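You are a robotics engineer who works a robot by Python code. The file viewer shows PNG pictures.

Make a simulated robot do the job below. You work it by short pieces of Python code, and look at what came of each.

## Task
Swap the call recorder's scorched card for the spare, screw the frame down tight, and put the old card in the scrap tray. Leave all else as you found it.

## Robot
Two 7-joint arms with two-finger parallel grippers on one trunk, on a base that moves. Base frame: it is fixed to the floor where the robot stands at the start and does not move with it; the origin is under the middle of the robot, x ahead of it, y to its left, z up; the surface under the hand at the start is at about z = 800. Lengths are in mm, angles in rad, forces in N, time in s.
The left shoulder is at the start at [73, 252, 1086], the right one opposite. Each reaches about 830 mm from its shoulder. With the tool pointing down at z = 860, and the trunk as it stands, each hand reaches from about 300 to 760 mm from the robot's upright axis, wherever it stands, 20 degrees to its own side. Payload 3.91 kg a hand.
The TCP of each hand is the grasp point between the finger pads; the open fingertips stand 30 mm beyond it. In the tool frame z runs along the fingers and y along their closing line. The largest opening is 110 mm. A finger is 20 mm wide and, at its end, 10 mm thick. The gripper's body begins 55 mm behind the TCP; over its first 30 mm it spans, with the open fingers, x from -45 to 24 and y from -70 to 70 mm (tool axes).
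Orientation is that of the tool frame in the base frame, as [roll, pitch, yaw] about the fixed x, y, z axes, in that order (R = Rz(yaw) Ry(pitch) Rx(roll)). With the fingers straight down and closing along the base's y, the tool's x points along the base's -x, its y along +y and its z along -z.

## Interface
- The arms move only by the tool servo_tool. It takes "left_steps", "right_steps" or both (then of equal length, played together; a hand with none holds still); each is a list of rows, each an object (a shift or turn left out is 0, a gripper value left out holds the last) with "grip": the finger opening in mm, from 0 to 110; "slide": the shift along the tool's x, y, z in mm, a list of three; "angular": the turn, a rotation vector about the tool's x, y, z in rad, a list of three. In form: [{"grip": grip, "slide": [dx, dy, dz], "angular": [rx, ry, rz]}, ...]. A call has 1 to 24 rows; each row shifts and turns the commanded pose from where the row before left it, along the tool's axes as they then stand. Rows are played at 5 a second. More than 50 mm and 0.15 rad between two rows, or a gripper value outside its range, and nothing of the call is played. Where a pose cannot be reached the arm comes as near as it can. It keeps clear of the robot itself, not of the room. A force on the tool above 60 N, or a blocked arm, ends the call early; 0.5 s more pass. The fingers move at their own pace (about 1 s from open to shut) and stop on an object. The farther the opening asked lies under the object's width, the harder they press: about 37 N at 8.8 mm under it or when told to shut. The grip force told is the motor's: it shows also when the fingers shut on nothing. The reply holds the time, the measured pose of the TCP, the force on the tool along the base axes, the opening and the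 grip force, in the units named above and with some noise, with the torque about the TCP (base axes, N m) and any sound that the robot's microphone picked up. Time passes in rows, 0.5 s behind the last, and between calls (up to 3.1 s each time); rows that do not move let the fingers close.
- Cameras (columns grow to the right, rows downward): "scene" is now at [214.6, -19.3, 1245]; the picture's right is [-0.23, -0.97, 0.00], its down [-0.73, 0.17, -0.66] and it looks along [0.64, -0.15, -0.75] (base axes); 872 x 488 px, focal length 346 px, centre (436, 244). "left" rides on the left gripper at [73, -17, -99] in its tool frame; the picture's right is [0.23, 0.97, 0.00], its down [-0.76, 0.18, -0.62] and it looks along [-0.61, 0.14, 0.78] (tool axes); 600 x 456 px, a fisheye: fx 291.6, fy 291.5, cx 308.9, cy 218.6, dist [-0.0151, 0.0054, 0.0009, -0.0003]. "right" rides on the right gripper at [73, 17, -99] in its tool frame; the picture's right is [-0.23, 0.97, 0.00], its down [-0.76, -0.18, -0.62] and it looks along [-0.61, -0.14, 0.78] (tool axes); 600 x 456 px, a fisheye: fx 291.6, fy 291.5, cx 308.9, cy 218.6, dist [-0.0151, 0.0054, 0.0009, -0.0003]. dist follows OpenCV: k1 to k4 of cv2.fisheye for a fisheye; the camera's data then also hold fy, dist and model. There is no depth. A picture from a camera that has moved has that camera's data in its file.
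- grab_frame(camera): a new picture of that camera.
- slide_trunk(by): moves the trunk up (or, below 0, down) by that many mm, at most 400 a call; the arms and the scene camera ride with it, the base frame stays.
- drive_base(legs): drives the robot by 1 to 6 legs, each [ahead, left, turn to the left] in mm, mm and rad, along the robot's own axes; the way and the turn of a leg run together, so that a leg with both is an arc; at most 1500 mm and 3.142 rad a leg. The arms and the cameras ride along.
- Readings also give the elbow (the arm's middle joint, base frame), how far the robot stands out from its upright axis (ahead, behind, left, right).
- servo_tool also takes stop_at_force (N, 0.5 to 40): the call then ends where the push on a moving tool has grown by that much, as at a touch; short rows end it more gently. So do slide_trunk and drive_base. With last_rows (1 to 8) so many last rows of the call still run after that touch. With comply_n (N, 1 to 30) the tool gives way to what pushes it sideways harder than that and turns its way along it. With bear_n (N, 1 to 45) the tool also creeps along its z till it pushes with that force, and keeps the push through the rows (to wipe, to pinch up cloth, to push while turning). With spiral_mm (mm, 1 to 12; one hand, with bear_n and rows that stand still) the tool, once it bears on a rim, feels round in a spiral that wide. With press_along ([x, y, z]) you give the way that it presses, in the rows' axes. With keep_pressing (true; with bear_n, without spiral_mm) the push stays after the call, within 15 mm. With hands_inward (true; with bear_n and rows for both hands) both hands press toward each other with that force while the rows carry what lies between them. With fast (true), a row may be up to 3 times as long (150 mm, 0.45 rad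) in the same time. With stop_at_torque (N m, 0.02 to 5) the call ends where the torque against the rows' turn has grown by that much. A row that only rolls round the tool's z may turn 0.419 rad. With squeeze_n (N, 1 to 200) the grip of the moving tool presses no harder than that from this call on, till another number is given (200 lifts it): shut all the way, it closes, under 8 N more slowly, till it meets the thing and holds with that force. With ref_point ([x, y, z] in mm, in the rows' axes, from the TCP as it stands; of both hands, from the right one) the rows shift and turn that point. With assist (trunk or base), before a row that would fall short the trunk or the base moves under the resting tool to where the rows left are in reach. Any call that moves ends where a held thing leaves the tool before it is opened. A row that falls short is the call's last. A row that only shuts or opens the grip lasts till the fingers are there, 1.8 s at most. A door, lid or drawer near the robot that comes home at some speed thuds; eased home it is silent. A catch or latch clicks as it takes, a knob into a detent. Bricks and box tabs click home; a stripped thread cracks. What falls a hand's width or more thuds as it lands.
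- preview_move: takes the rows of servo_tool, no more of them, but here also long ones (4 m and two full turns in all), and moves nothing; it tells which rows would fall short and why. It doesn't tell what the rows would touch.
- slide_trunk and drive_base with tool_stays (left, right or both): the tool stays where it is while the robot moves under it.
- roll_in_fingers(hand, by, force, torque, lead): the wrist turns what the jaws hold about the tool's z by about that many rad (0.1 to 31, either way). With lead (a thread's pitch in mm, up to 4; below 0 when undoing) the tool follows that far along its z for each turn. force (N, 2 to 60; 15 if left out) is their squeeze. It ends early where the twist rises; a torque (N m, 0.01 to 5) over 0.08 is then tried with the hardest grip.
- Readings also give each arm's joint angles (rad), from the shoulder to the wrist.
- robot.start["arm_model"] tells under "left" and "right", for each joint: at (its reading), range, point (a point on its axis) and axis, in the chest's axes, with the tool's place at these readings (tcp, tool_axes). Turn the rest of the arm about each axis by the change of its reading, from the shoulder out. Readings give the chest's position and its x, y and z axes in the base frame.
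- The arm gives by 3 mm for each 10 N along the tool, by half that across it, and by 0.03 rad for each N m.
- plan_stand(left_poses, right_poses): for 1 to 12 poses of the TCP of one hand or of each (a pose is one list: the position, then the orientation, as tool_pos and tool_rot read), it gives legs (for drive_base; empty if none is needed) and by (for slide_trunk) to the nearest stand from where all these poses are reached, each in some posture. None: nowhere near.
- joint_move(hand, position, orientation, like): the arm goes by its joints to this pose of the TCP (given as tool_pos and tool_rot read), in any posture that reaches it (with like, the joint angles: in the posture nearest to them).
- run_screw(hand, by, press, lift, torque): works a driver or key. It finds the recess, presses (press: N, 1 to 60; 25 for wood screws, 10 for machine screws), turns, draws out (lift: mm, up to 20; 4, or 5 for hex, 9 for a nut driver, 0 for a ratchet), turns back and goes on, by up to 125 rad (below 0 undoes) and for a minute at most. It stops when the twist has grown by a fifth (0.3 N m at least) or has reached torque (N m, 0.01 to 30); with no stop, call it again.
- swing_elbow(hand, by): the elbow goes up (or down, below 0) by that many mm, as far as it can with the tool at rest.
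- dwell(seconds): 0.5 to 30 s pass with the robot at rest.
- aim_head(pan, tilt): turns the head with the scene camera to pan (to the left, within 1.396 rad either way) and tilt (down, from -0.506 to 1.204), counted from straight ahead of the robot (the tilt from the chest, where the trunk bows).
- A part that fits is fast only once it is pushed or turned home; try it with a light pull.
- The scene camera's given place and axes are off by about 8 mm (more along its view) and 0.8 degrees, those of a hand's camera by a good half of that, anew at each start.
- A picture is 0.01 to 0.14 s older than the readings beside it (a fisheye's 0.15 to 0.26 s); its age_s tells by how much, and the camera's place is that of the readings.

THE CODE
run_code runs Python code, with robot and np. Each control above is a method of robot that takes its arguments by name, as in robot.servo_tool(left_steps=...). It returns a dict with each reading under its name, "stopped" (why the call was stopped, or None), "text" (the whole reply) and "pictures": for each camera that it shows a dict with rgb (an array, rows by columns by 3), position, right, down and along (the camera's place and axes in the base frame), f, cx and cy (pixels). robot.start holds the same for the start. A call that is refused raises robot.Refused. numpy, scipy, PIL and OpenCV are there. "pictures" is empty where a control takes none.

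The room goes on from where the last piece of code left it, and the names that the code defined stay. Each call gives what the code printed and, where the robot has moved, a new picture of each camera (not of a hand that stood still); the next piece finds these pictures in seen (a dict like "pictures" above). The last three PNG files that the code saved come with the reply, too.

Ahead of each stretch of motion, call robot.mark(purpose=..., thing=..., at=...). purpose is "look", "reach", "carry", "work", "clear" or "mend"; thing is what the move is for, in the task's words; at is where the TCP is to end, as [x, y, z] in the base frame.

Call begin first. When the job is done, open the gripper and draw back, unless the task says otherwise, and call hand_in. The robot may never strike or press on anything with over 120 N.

Request:
begin()

```text
The code runs in /workdir/runs/start0.
time_s: 0.0
left_tool_pos: [421.9, 92.9, 1118.5]
left_tool_rot: [3.141, -0.001, -3.14]
left_wrist_force: [-0.7, 0.1, 1.1]
left_torque: [0.0, -0.01, 0.02]
left_grip_width: 110.0
left_finger_force: 0.0
left_joint angles: [2.424, 0.459, -1.262, 1.81, 1.977, -1.92, 1.47]
left_elbow: [369.2, 373.4, 1193.0]
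right_tool_pos: [385.6, -193.4, 1075.0]
right_tool_rot: [-3.141, 0.001, -3.141]
right_wrist_force: [-0.6, -1.0, 0.5]
right_torque: [-0.01, 0.01, 0.0]
right_grip_width: 110.0
right_finger_force: 0.1
right_joint angles: [2.201, 0.757, -1.063, 2.119, -1.185, 2.011, -1.676]
right_elbow: [329.6, -462.2, 1124.7]
trunk travel left (down, up): [-350.0, 164.0]
robot x, y, heading: [-2.4, -1.6, -0.001]
stands out: [471.0, 306.0, 442.0, 537.0]
chest position: [56.5, 0.5, 1095.6]
chest axes: [[0.8595, 0.0, -0.5112], [0.0, 1.0, 0.0], [0.5112, 0.0, 0.8595]]
head pan, tilt: [-0.23, 0.853]
at 0 s; pictures: scene, right, left
```

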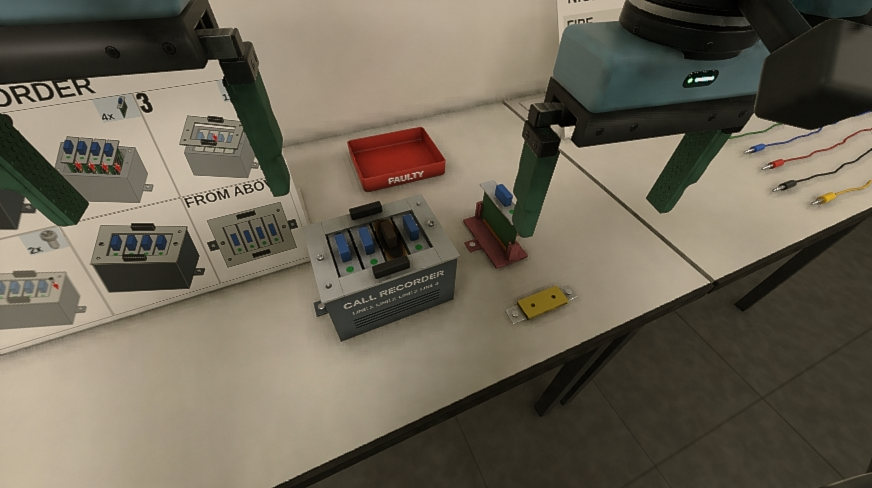

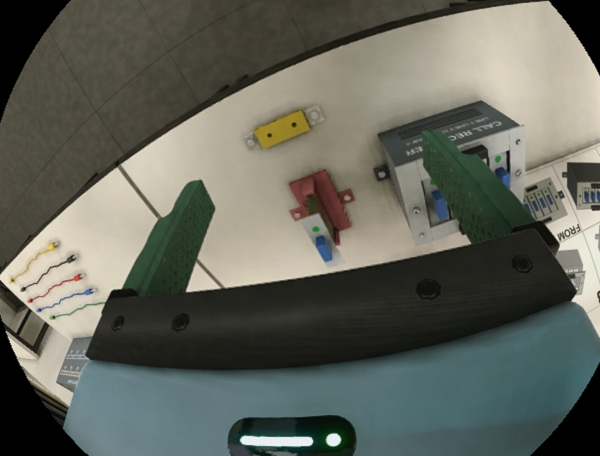

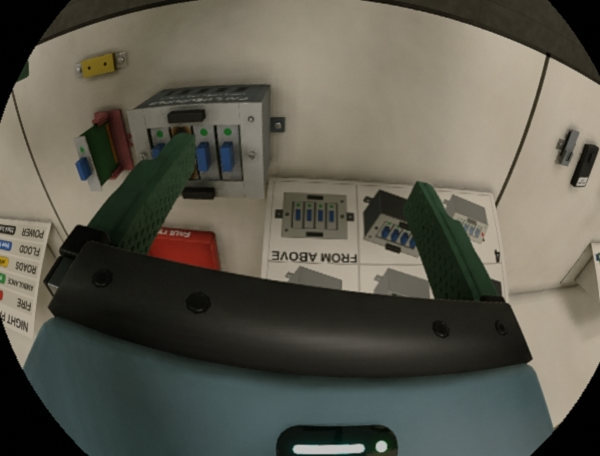

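```python
from PIL import Image
import cv2, json
def save(a,name,box=None,s=1):
    im=Image.fromarray(np.asarray(a).astype(np.uint8))
    if box: im=im.crop(box)
    if s!=1: im=im.resize((int(im.width*s),int(im.height*s)),Image.BICUBIC)
    im.save(name)
st=robot.start
print(st.keys())
for k,p in st['pictures'].items():
    print(k,{kk:(vv if kk!='rgb' else vv.shape) for kk,vv in p.items()})
print(st['arm_model'])
P0=st['pictures']
save(P0['scene']['rgb'],'a.png',(290,110,600,350),4)
save(P0['scene']['rgb'],'b.png',(0,50,320,360),4)
save(P0['left']['rgb'],'c.png',(60,40,520,310),3)
```

```text
dict_keys(['stopped', 'text', 'time_s', 'left_tool_pos', 'left_tool_rot', 'left_wrist_force', 'left_torque', 'left_grip_width', 'left_finger_force', 'left_joint angles', 'left_elbow', 'right_tool_pos', 'right_tool_rot', 'right_wrist_force', 'right_torque', 'right_grip_width', 'right_finger_force', 'right_joint angles', 'right_elbow', 'trunk travel left (down, up)', 'robot x, y, heading', 'stands out', 'chest position', 'chest axes', 'head pan, tilt', 'pictures', 'arm_model'])
scene {'position': array([ 214.6,  -19.3, 1245. ]), 'right': array([-0.2278, -0.9737,  0.    ]), 'down': array([-0.7335,  0.1716, -0.6577]), 'along': array([ 0.6404, -0.1498, -0.7533]), 'f': 346.4, 'cx': 436.0, 'cy': 244.0, 'age_s': 0.035, 'rgb': (488, 872, 3)}
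right {'position': array([ 313.8, -175.6, 1174.5]), 'right': array([0.2288, 0.9735, 0.001 ]), 'down': array([ 0.7608, -0.1795,  0.6236]), 'along': array([ 0.6074, -0.1419, -0.7817]), 'f': 291.6, 'cx': 308.9, 'cy': 218.6, 'fy': 291.5, 'dist': array([-0.0151,  0.0054,  0.0009, -0.0003]), 'model': 'fisheye', 'age_s': 0.217, 'rgb': (456, 600, 3)}
left {'position': array([ 348. ,   75.6, 1215.5]), 'right': array([-0.2269,  0.9739, -0.0011]), 'down': array([0.7619, 0.1782, 0.6227]), 'along': array([ 0.6067,  0.1405, -0.7824]), 'f': 291.6, 'cx': 308.9, 'cy': 218.6, 'fy': 291.5, 'dist': array([-0.0151,  0.0054,  0.0009, -0.0003]), 'model': 'fisheye', 'age_s': 0.224, 'rgb': (456, 600, 3)}
{'left': {'at': [2.42496, 0.45955, -1.26205, 1.8106, 1.97763, -1.91934, 1.47009], 'range': [[-1.15192, 2.96706], [-0.40143, 2.56563], [-2.56563, 2.56563], [0.03491, 2.51327], [-2.86234, 2.86234], [-2.00713, 2.00713], [-3.00197, 3.00197]], 'point': [[20.0, 182.0, 0.0], [20.0, 252.0, 0.0], [78.8, 296.3, 67.5], [217.4, 374.0, 240.4], [225.8, 289.0, 297.5], [206.4, 93.7, 369.2], [234.5, 93.7, 321.9]], 'axis': [[0.0, -1.0, 0.0], [-0.754, 0.0, 0.6569], [-0.5887, -0.4436, -0.6757], [0.8069, -0.2723, -0.5242], [0.0927, 0.9348, -0.3429], [-0.8551, -0.1017, -0.5084], [-0.5111, 0.0007, 0.8595]], 'slides': [False, False, False, False, False, False, False], 'tcp': [303.5, 93.6, 205.8], 'tool_axes': [[-0.8595, -0.0011, -0.5111], [-0.0006, 1.0, -0.0012], [0.5111, -0.0007, -0.8595]]}, 'right': {'at': [2.20173, 0.75817, -1.0636, 2.119, -1.18578, 2.00992, -1.67569], 'range': [[-1.15192, 2.96706], [-0.40143, 2.56563], [-2.56563, 2.56563], [0.03491, 2.51327], [-2.86234, 2.86234], [-2.00713, 2.00713], [-3.00197, 3.00197]], 'point': [[20.0, -182.0, 0.0], [20.0, -252.0, 0.0], [78.5, -320.6, 42.8], [221.1, -461.8, 164.9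], [225.9, -381.0, 228.3], [197.5, -193.0, 314.8], [225.6, -193.0, 267.5]], 'axis': [[0.0, -1.0, 0.0], [0.5899, 0.0, -0.8075], [0.5863, -0.6876, 0.4283], [-0.7853, -0.3526, 0.5089], [-0.1358, 0.9001, 0.4141], [-0.8548, 0.1048, -0.5083], [0.5111, 0.0001, -0.8595]], 'slides': [False, False, False, False, False, False, False], 'tcp': [294.6, -192.9, 151.5], 'tool_axes': [[-0.8595, 0.0001, -0.5111], [0.0, 1.0, 0.0002], [0.5111, 0.0001, -0.8595]]}}
at 0 s; pictures: a.png, b.png, c.png
```

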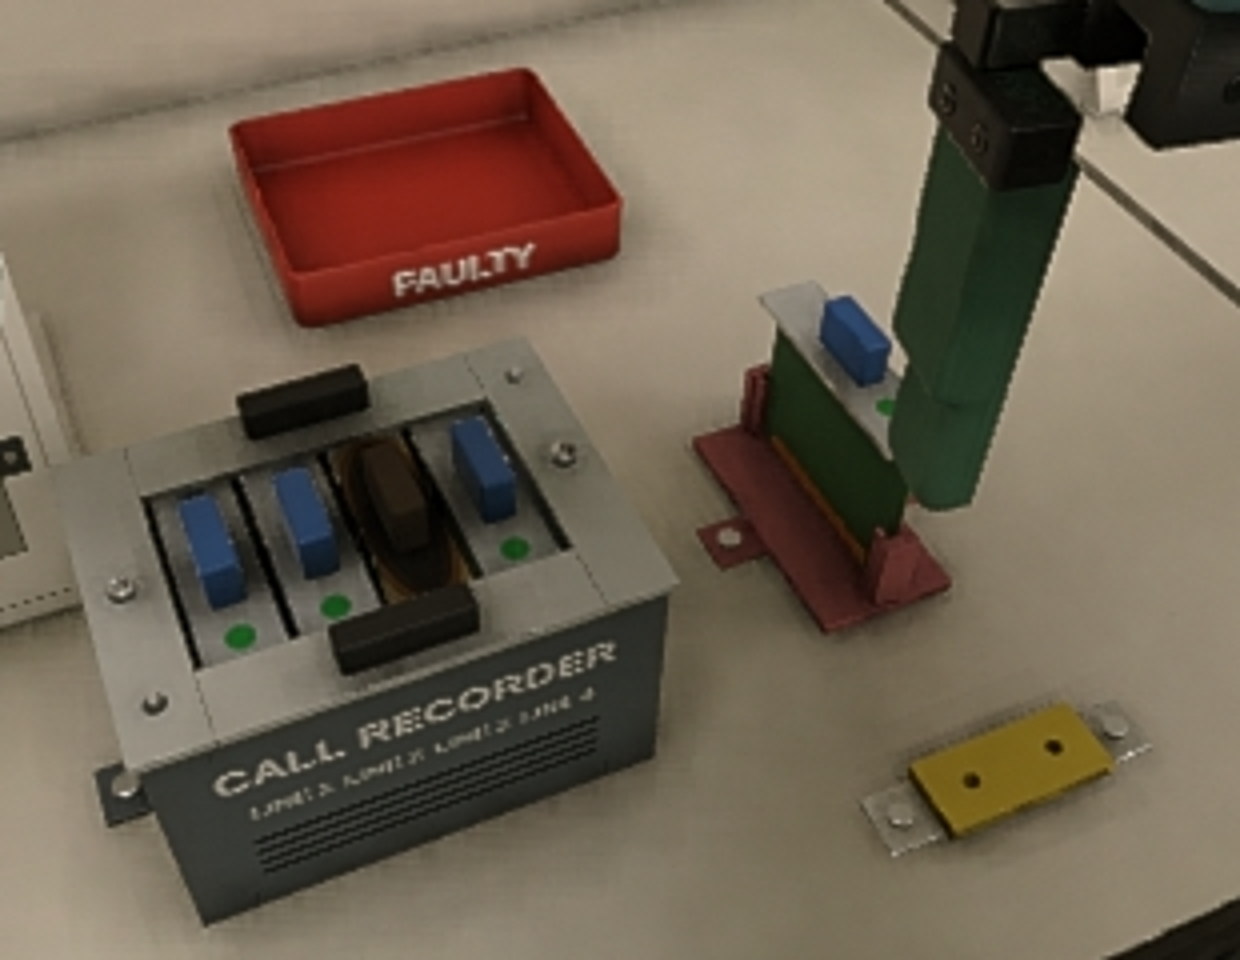

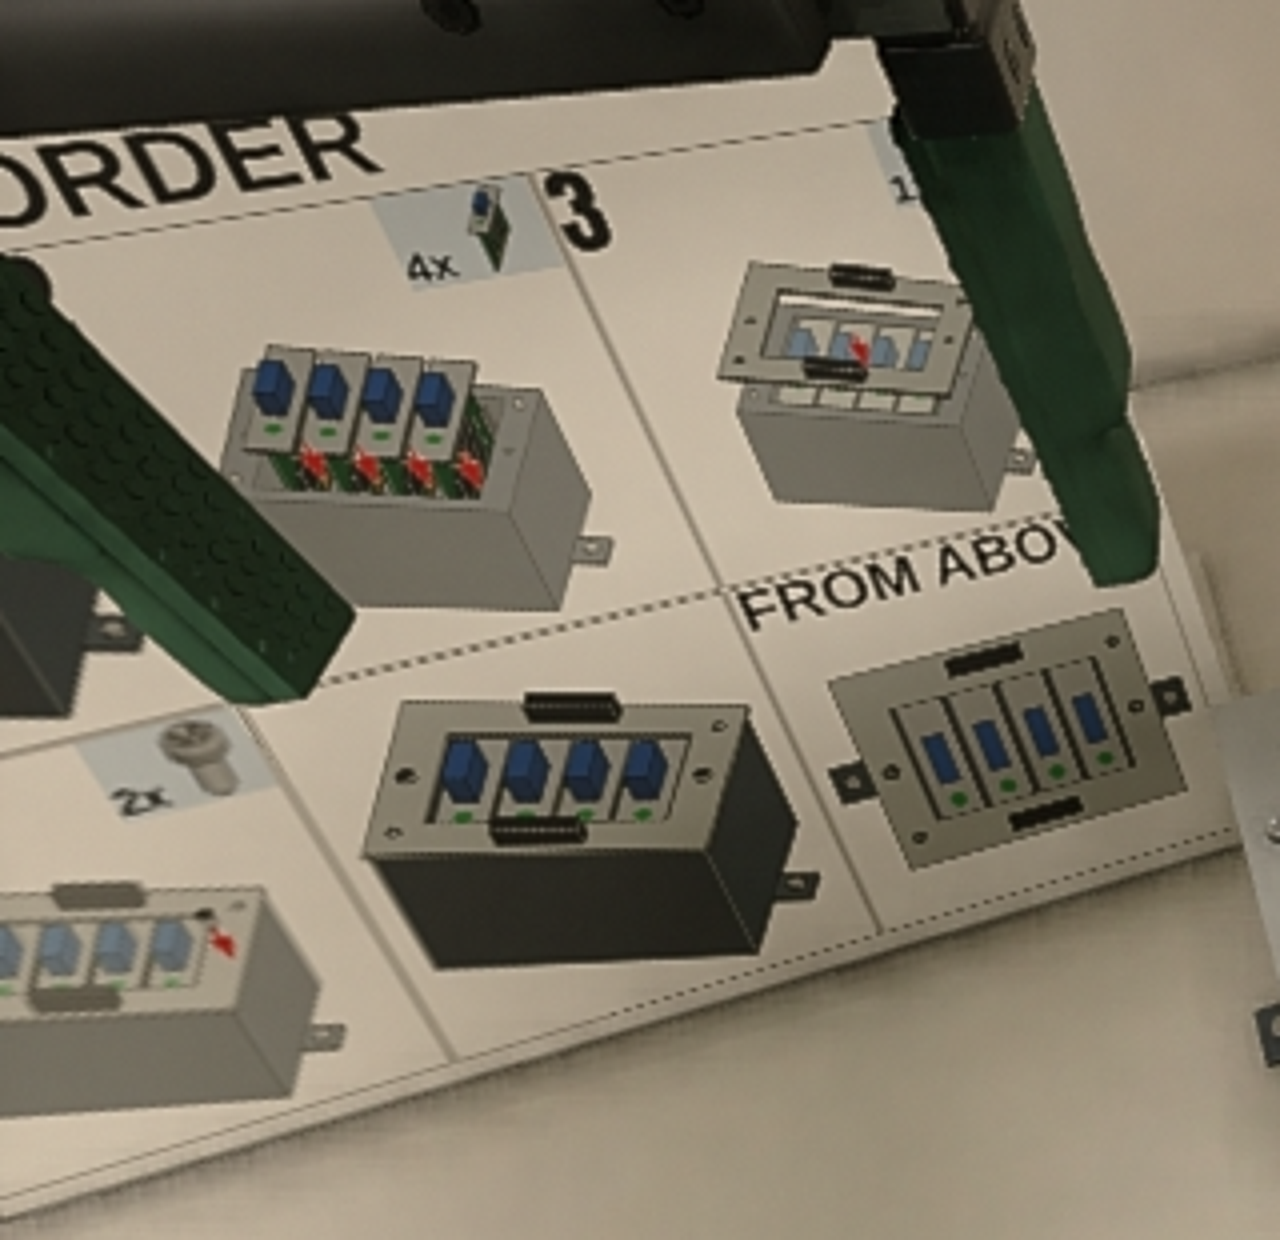

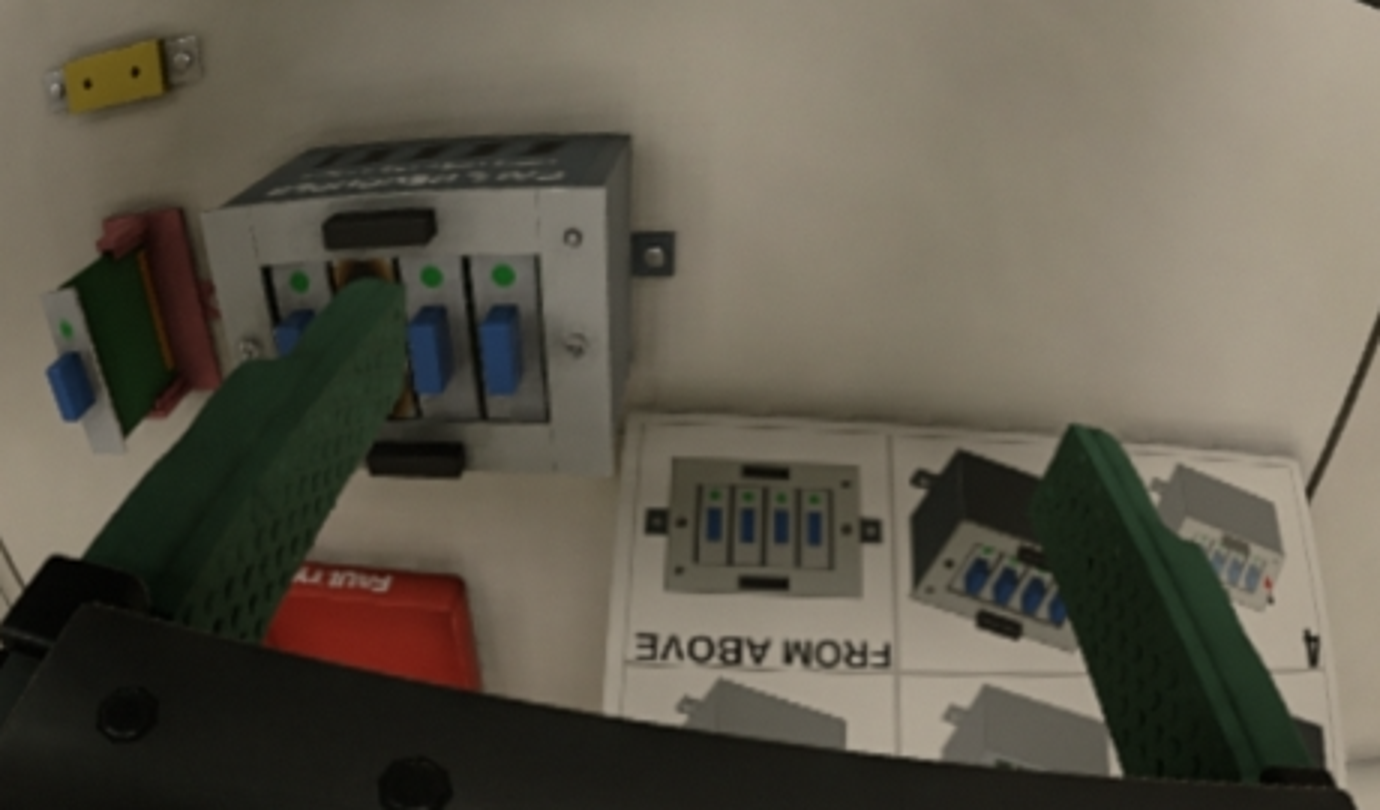

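```python
save(P0['right']['rgb'],'a.png',(0,60,600,400),2.5)
save(P0['left']['rgb'],'b.png',(400,60,600,360),4)
save(P0['scene']['rgb'],'c.png',None,2)
```

```text
at 0 s; pictures: a.png, b.png, c.png
```

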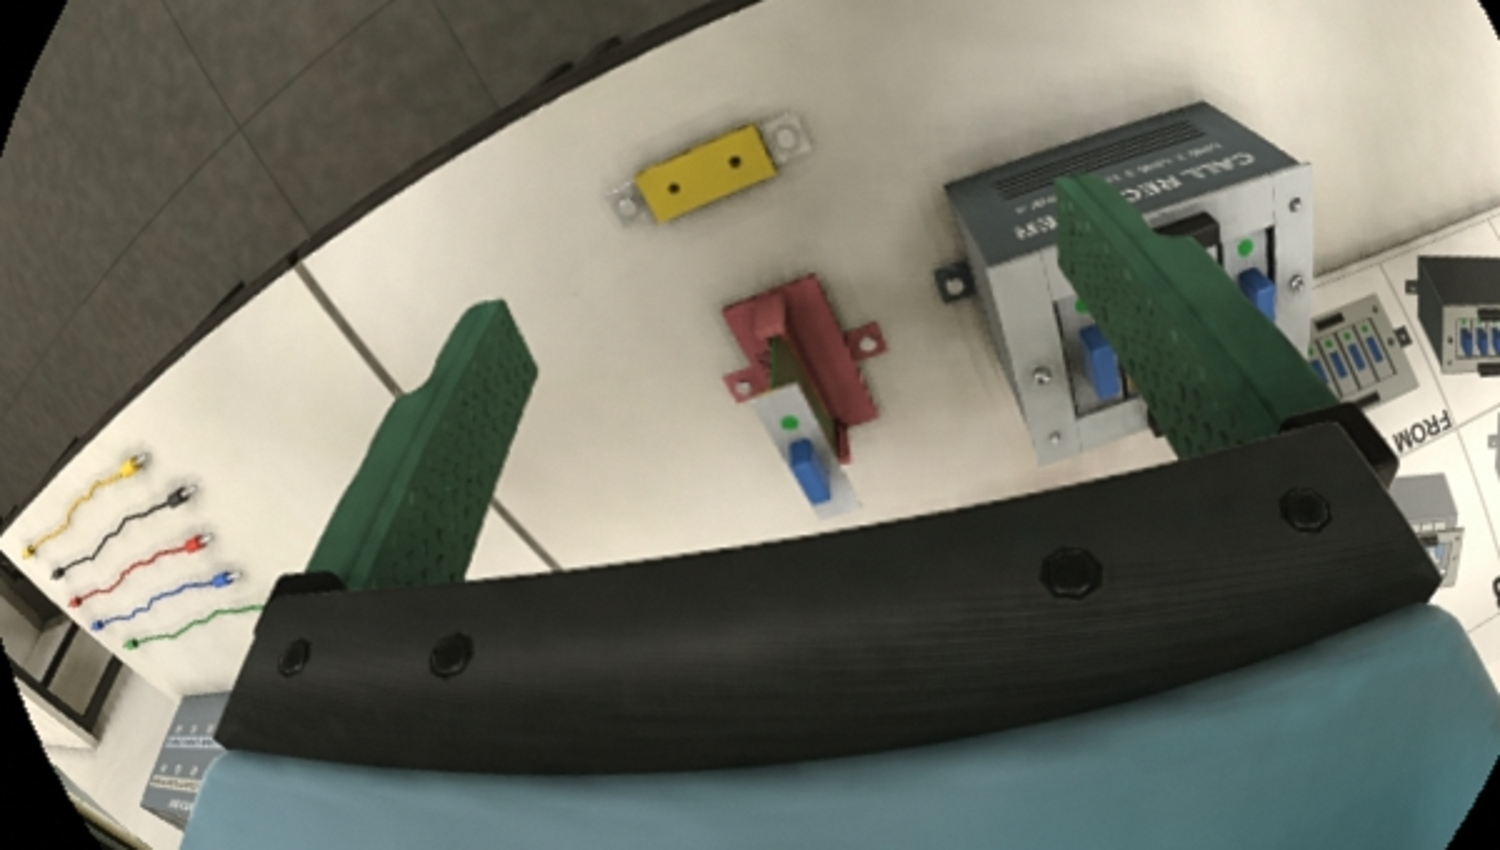

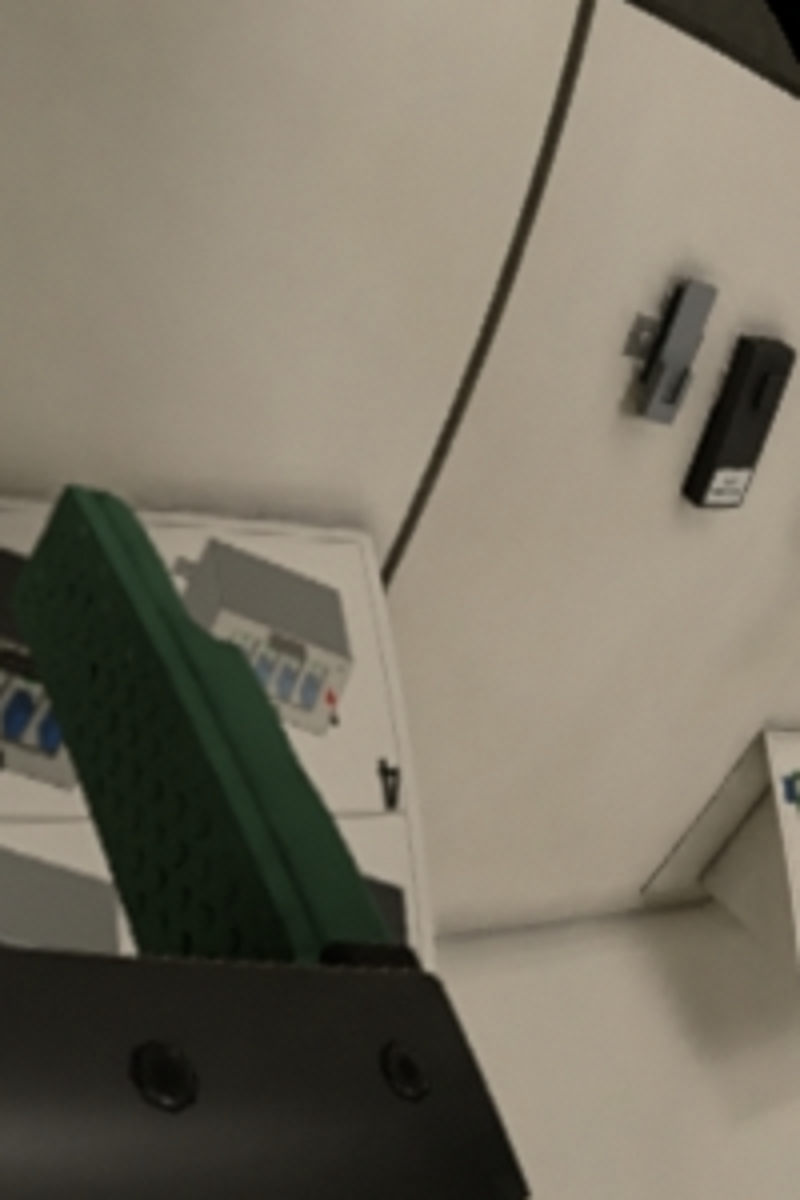

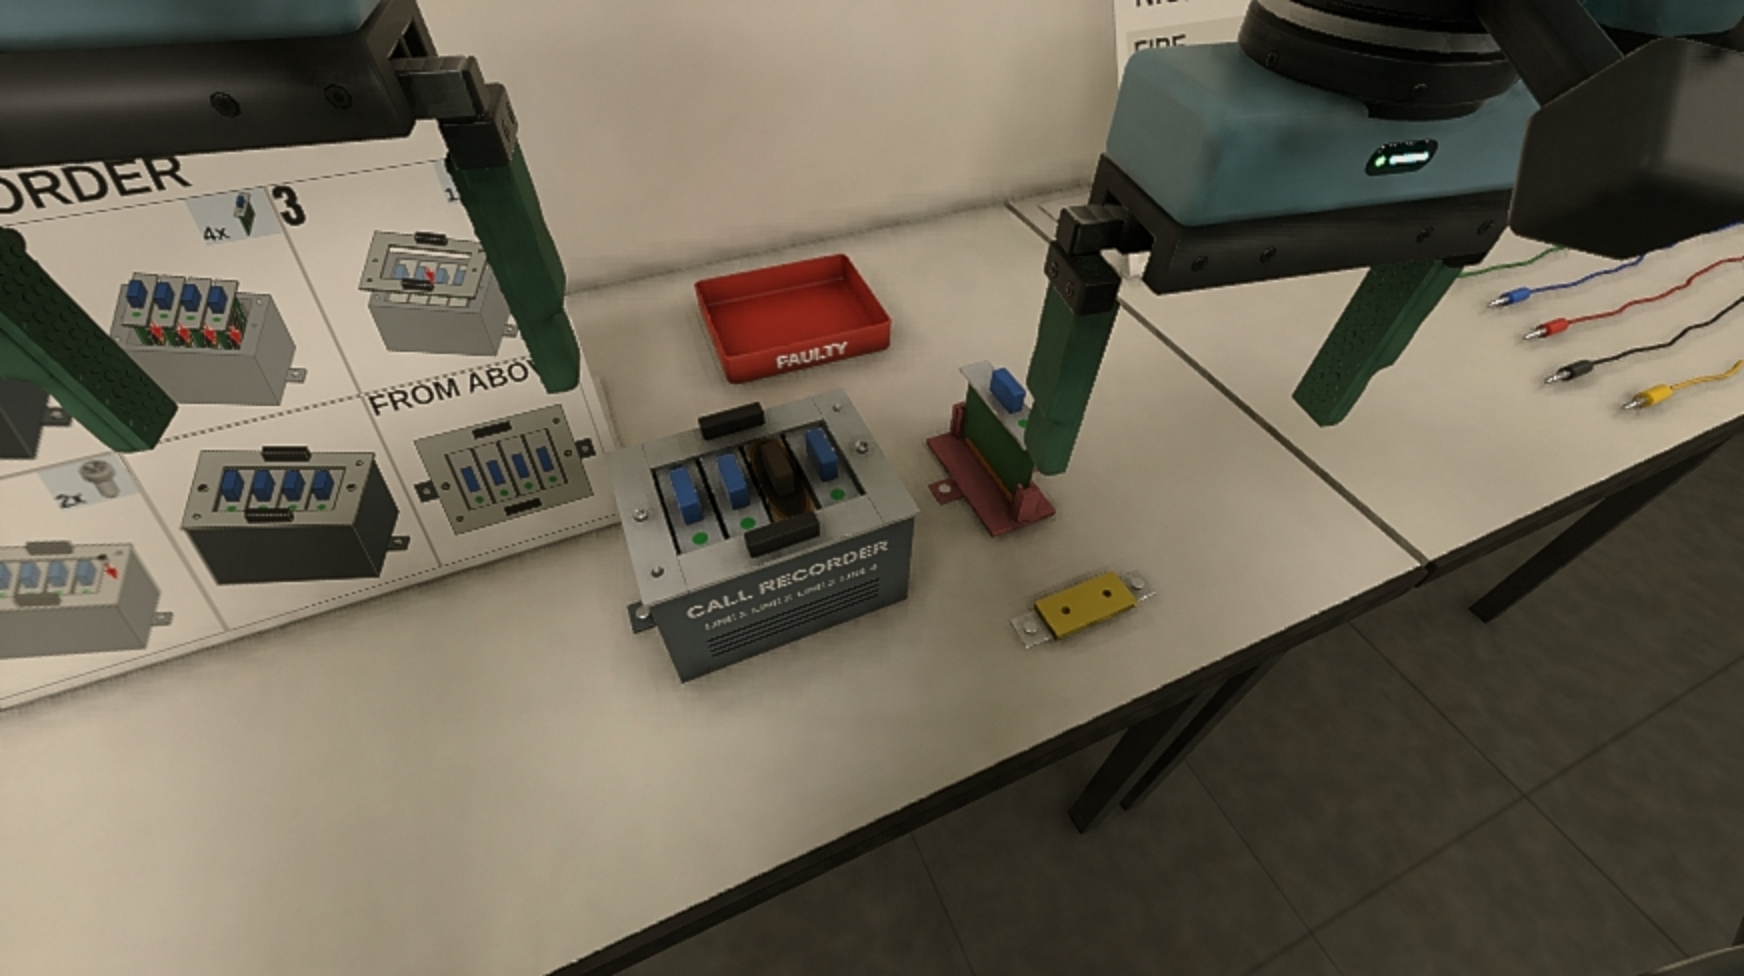

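```python
robot.mark(purpose="look",thing="screwdriver",at=st['right_tool_pos'])
r=robot.aim_head(pan=0.75,tilt=0.75)
print(r['text'])
```

```text
time_s: 1.6
left_tool_pos: [421.9, 92.9, 1118.5]
left_tool_rot: [3.141, -0.001, -3.14]
left_wrist_force: [0.6, 0.6, 0.3]
left_torque: [0.02, -0.01, -0.02]
left_grip_width: 110.0
left_finger_force: 0.1
left_joint angles: [2.424, 0.459, -1.262, 1.81, 1.977, -1.92, 1.47]
left_elbow: [369.2, 373.4, 1193.0]
right_tool_pos: [385.6, -193.4, 1075.0]
right_tool_rot: [-3.141, 0.001, -3.141]
right_wrist_force: [0.0, 0.5, 1.0]
right_torque: [0.01, 0.0, -0.02]
right_grip_width: 110.0
right_finger_force: 0.1
right_joint angles: [2.201, 0.757, -1.063, 2.119, -1.185, 2.011, -1.676]
right_elbow: [329.6, -462.2, 1124.7]
trunk travel left (down, up): [-350.0, 164.0]
robot x, y, heading: [-2.4, -1.6, -0.001]
stands out: [471.0, 306.0, 442.0, 537.0]
chest position: [56.5, 0.5, 1095.6]
chest axes: [[0.8595, 0.0, -0.5112], [0.0, 1.0, 0.0], [0.5112, 0.0, 0.8595]]
head pan, tilt: [0.752, 0.75]
at 2 s; pictures: scene
```

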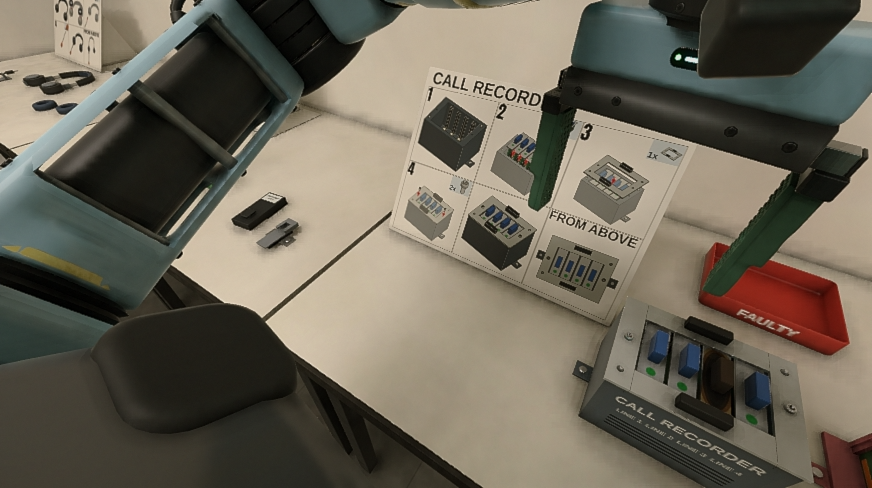

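```python
S1=seen['scene']
save(S1['rgb'],'a.png',(380,50,700,330),4)
save(S1['rgb'],'b.png',(560,220,872,488),4)
save(S1['rgb'],'c.png',(0,0,340,280),3.5)
```

```text
at 2 s; pictures: a.png, b.png, c.png
```

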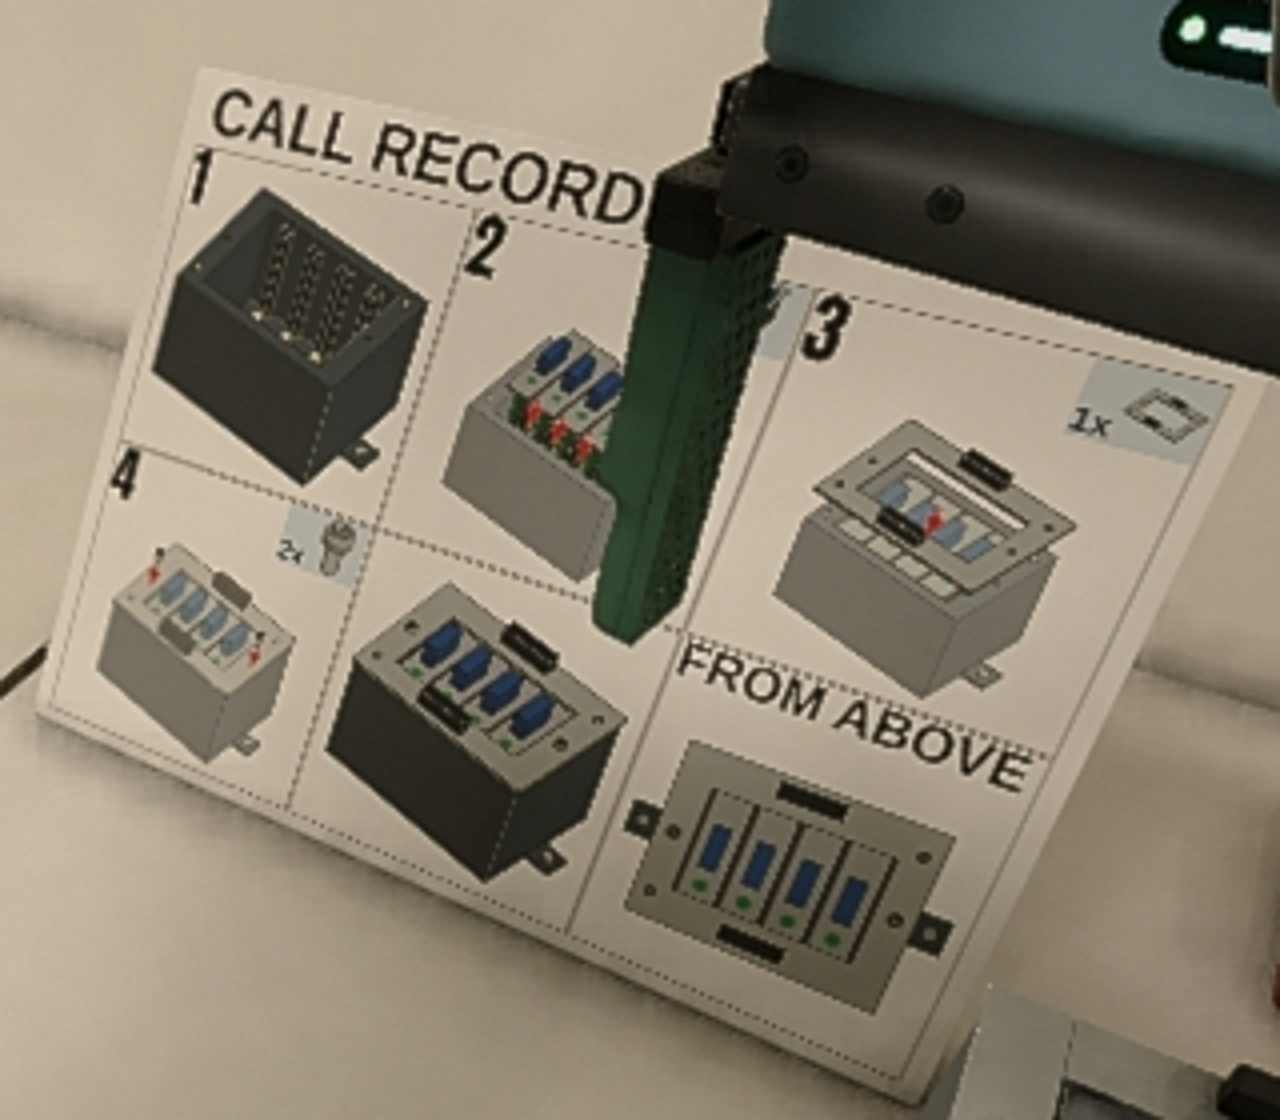

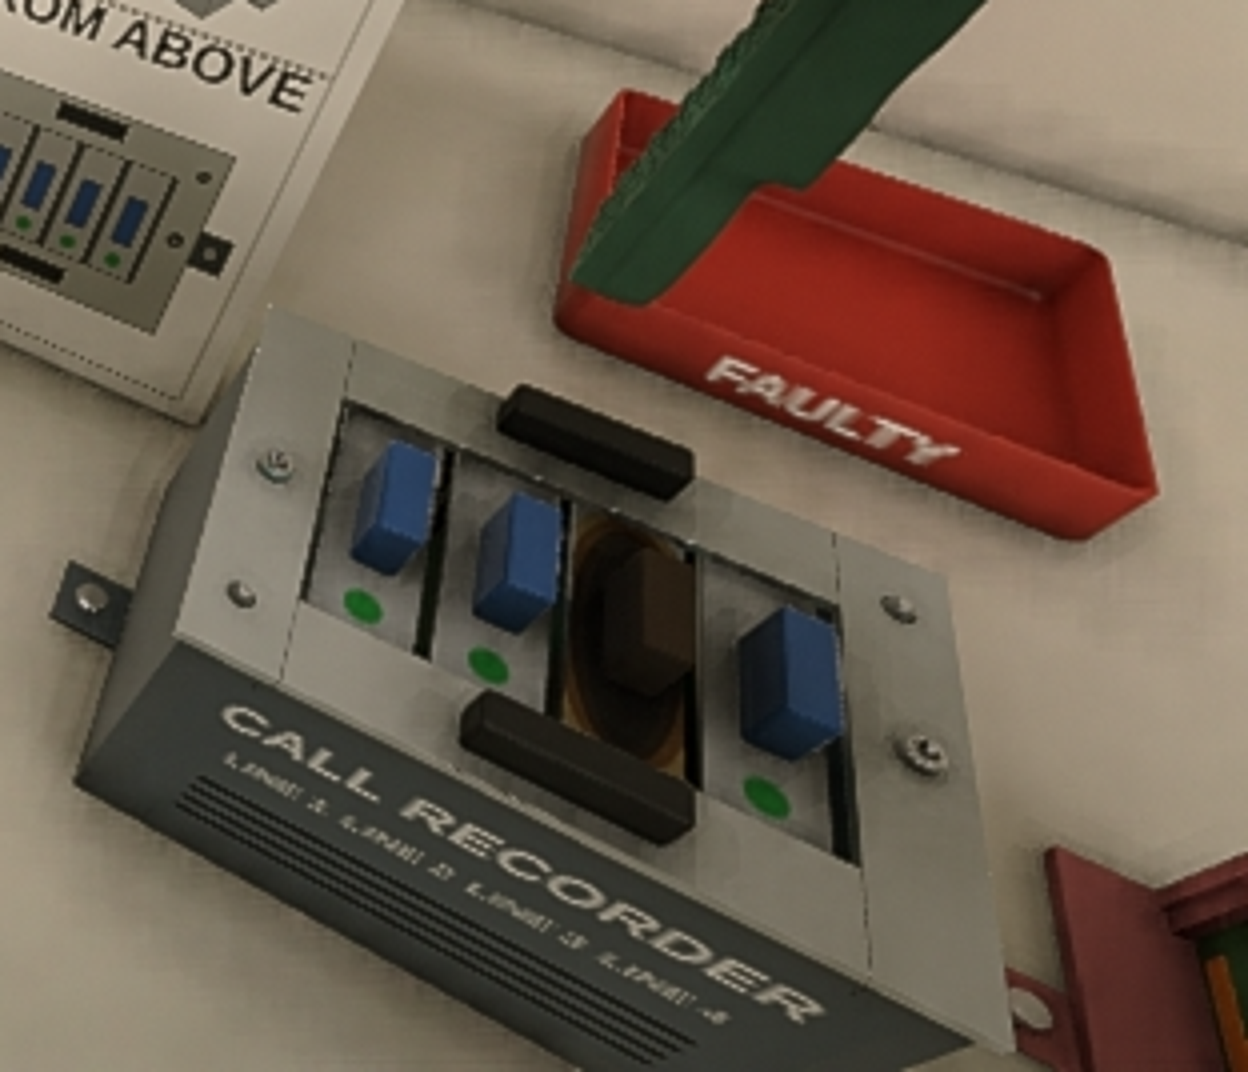

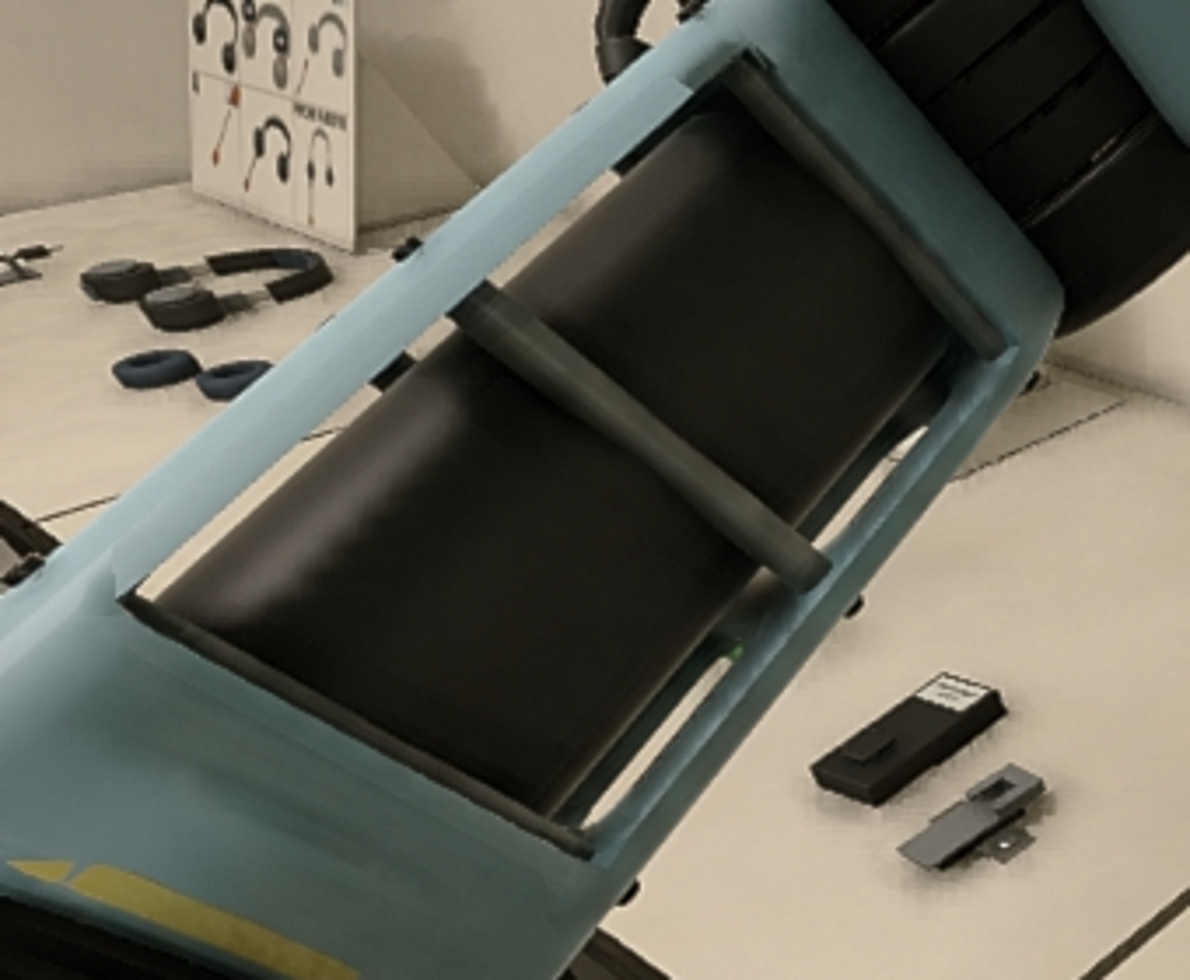

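```python
r=robot.aim_head(pan=-1.2,tilt=0.65)
print(r['head pan, tilt'])
```

```text
[-1.199, 0.649]
at 4 s; pictures: scene
```

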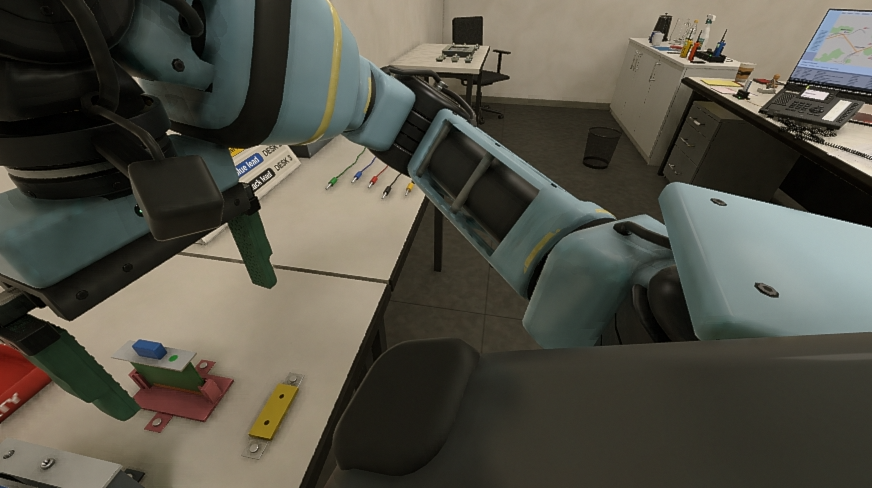

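```python
S2=seen['scene']
save(S2['rgb'],'a.png',(610,0,810,120),7)
save(S2['rgb'],'b.png',(370,0,550,130),7)
save(S2['rgb'],'c.png',(0,300,330,488),4)
print({k:v for k,v in S2.items() if k!='rgb'})
```

```text
{'position': array([ 166.5,  -88.6, 1263.4]), 'right': array([-0.9317, -0.3631,  0.    ]), 'down': array([-0.2196,  0.5634, -0.7965]), 'along': array([ 0.2892, -0.7421, -0.6047]), 'f': 346.4, 'cx': 436.0, 'cy': 244.0, 'age_s': 0.021}
at 4 s; pictures: a.png, b.png, c.png
```

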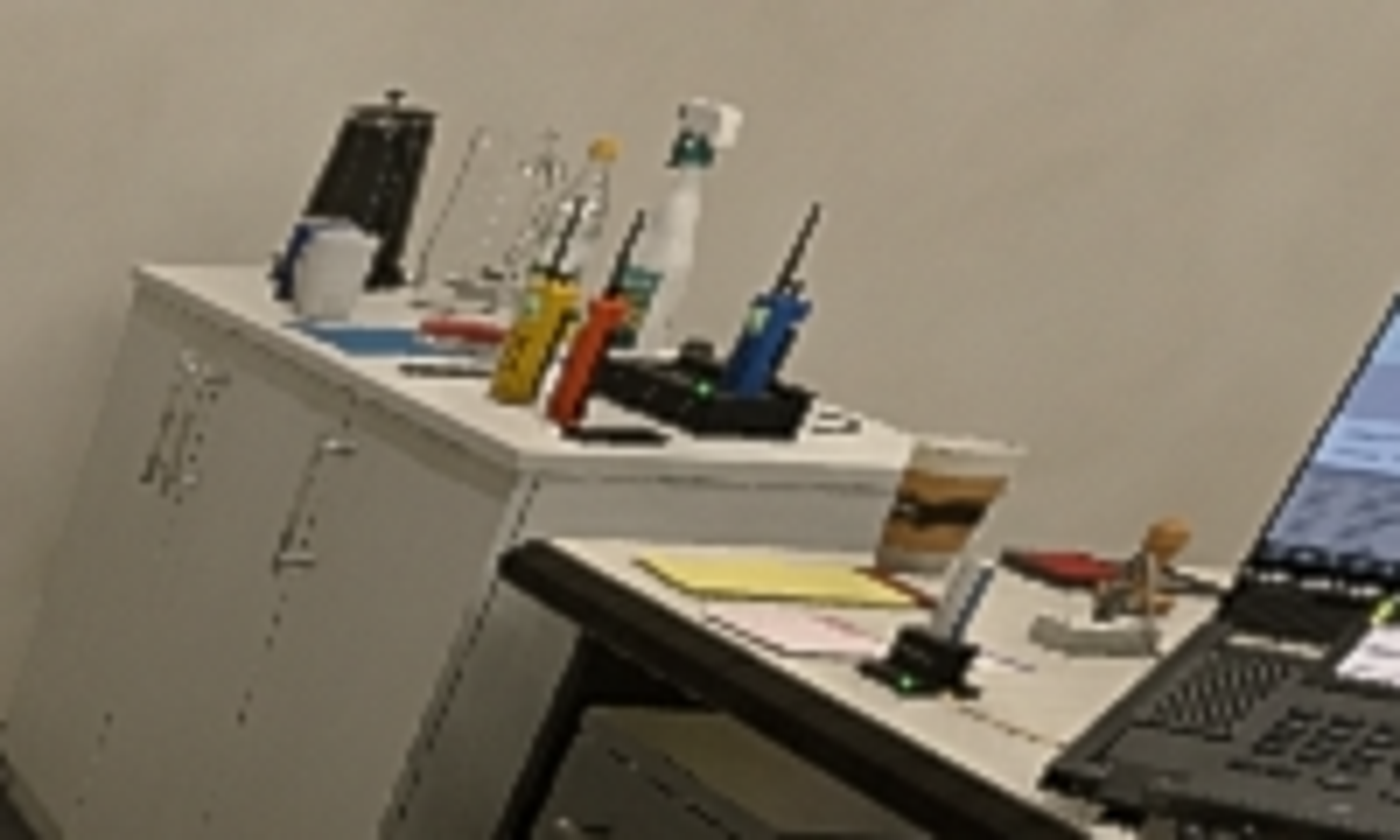

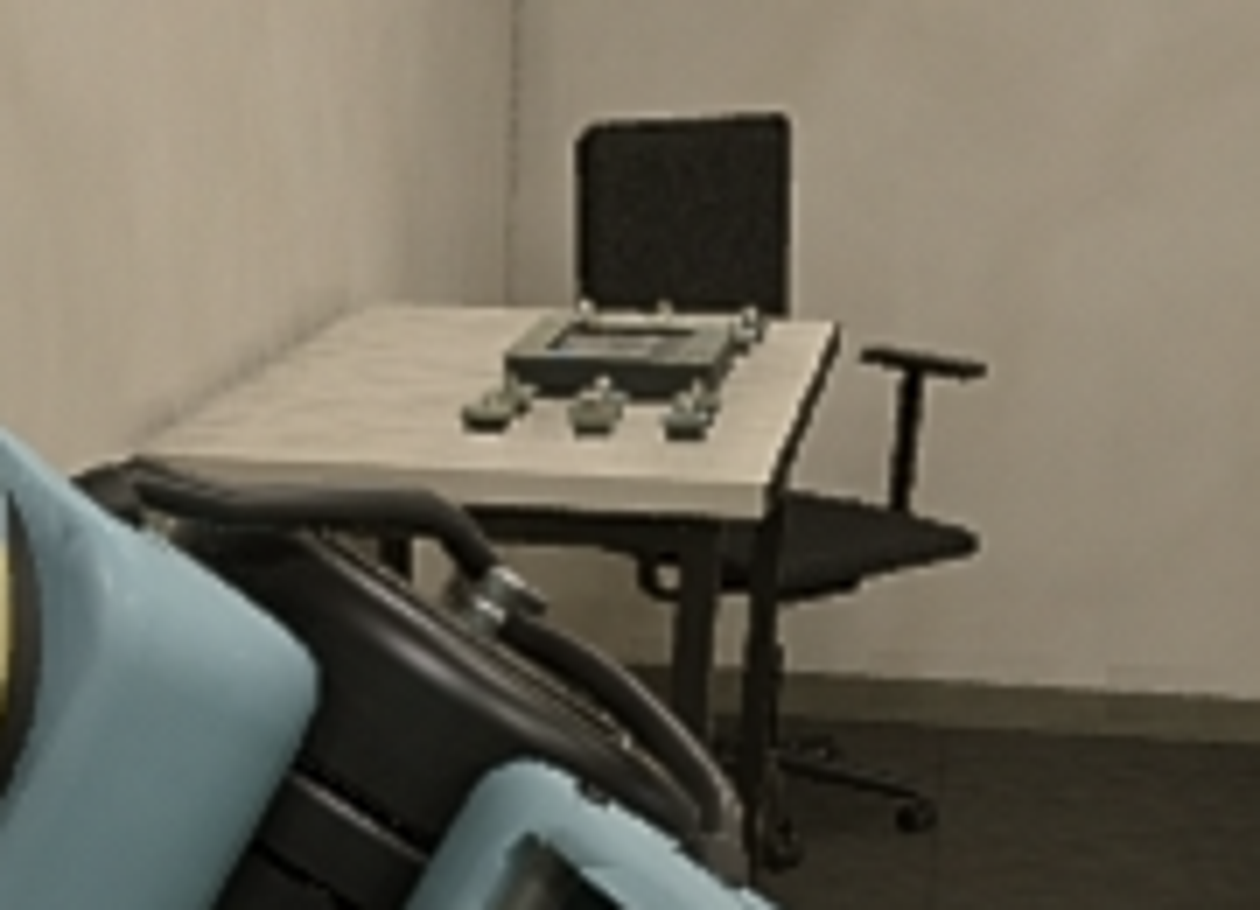

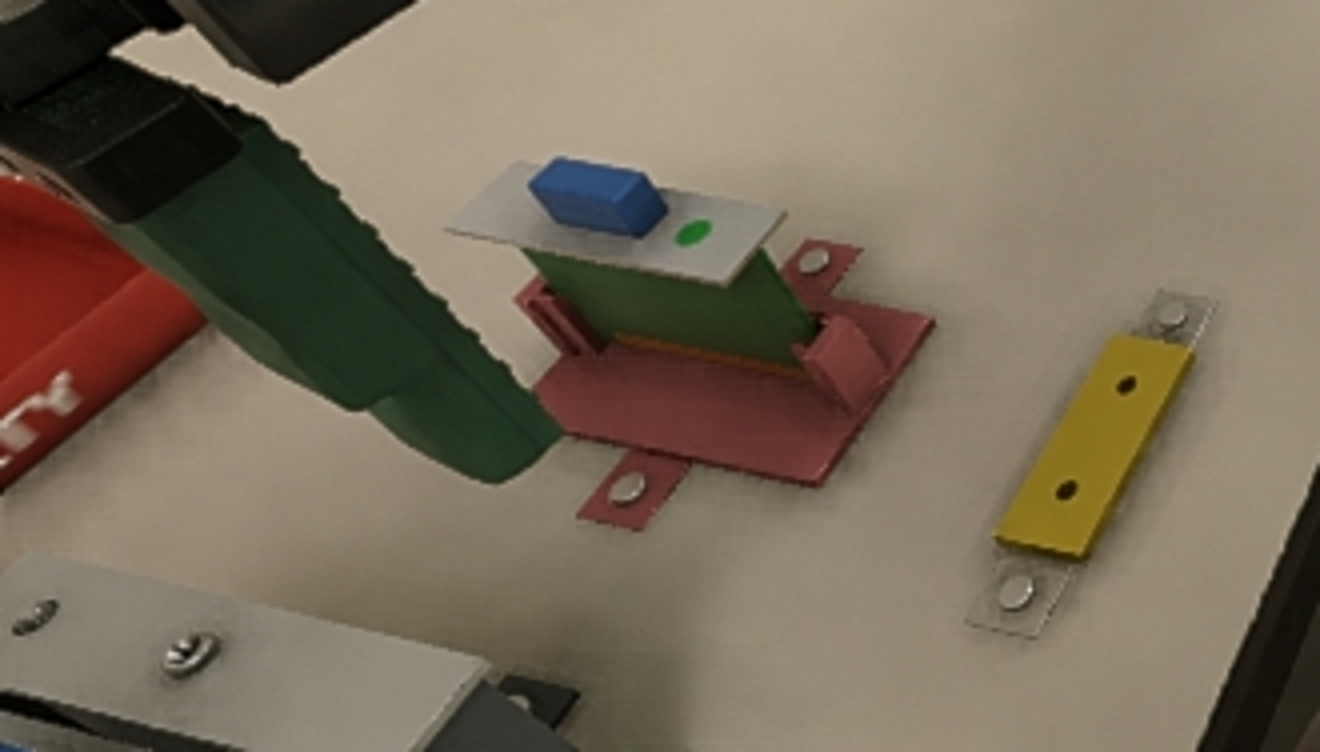

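```python
r=robot.aim_head(pan=-0.3,tilt=0.2)
S3=r['pictures']['scene']
save(S3['rgb'],'a.png',None,1.6)
r=robot.aim_head(pan=1.39,tilt=0.35)
S4=r['pictures']['scene']
save(S4['rgb'],'b.png',None,1.6)
```

```text
Traceback (most recent call last):
  File "code7", line 3, in <module>
    S3=r['pictures']['scene']
       ~~~~~~~~~~~~~^^^^^^^^^
KeyError: 'scene'
at 6 s; pictures: scene
```

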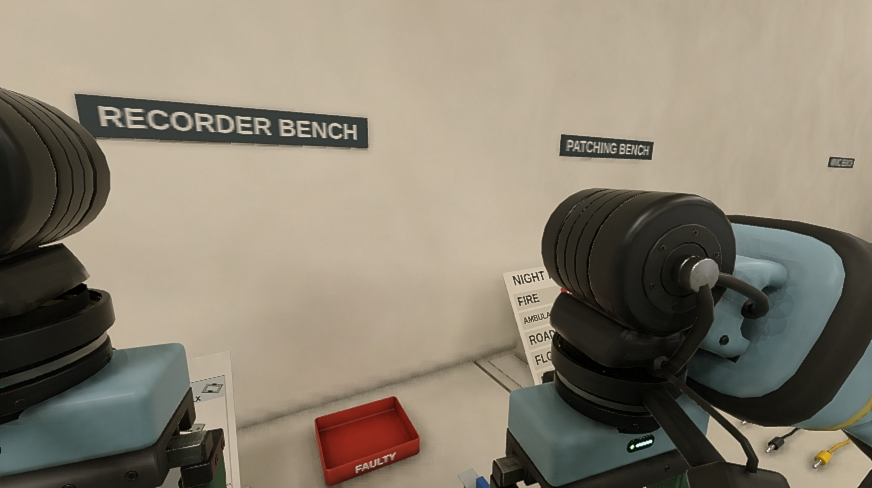

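```python
S3=seen['scene']
r=robot.aim_head(pan=1.39,tilt=0.45)
S4=robot.grab_frame(camera='scene')['pictures']['scene']
save(S4['rgb'],'b.png',None,2)
```

```text
at 8 s; pictures: scene, b.png
```

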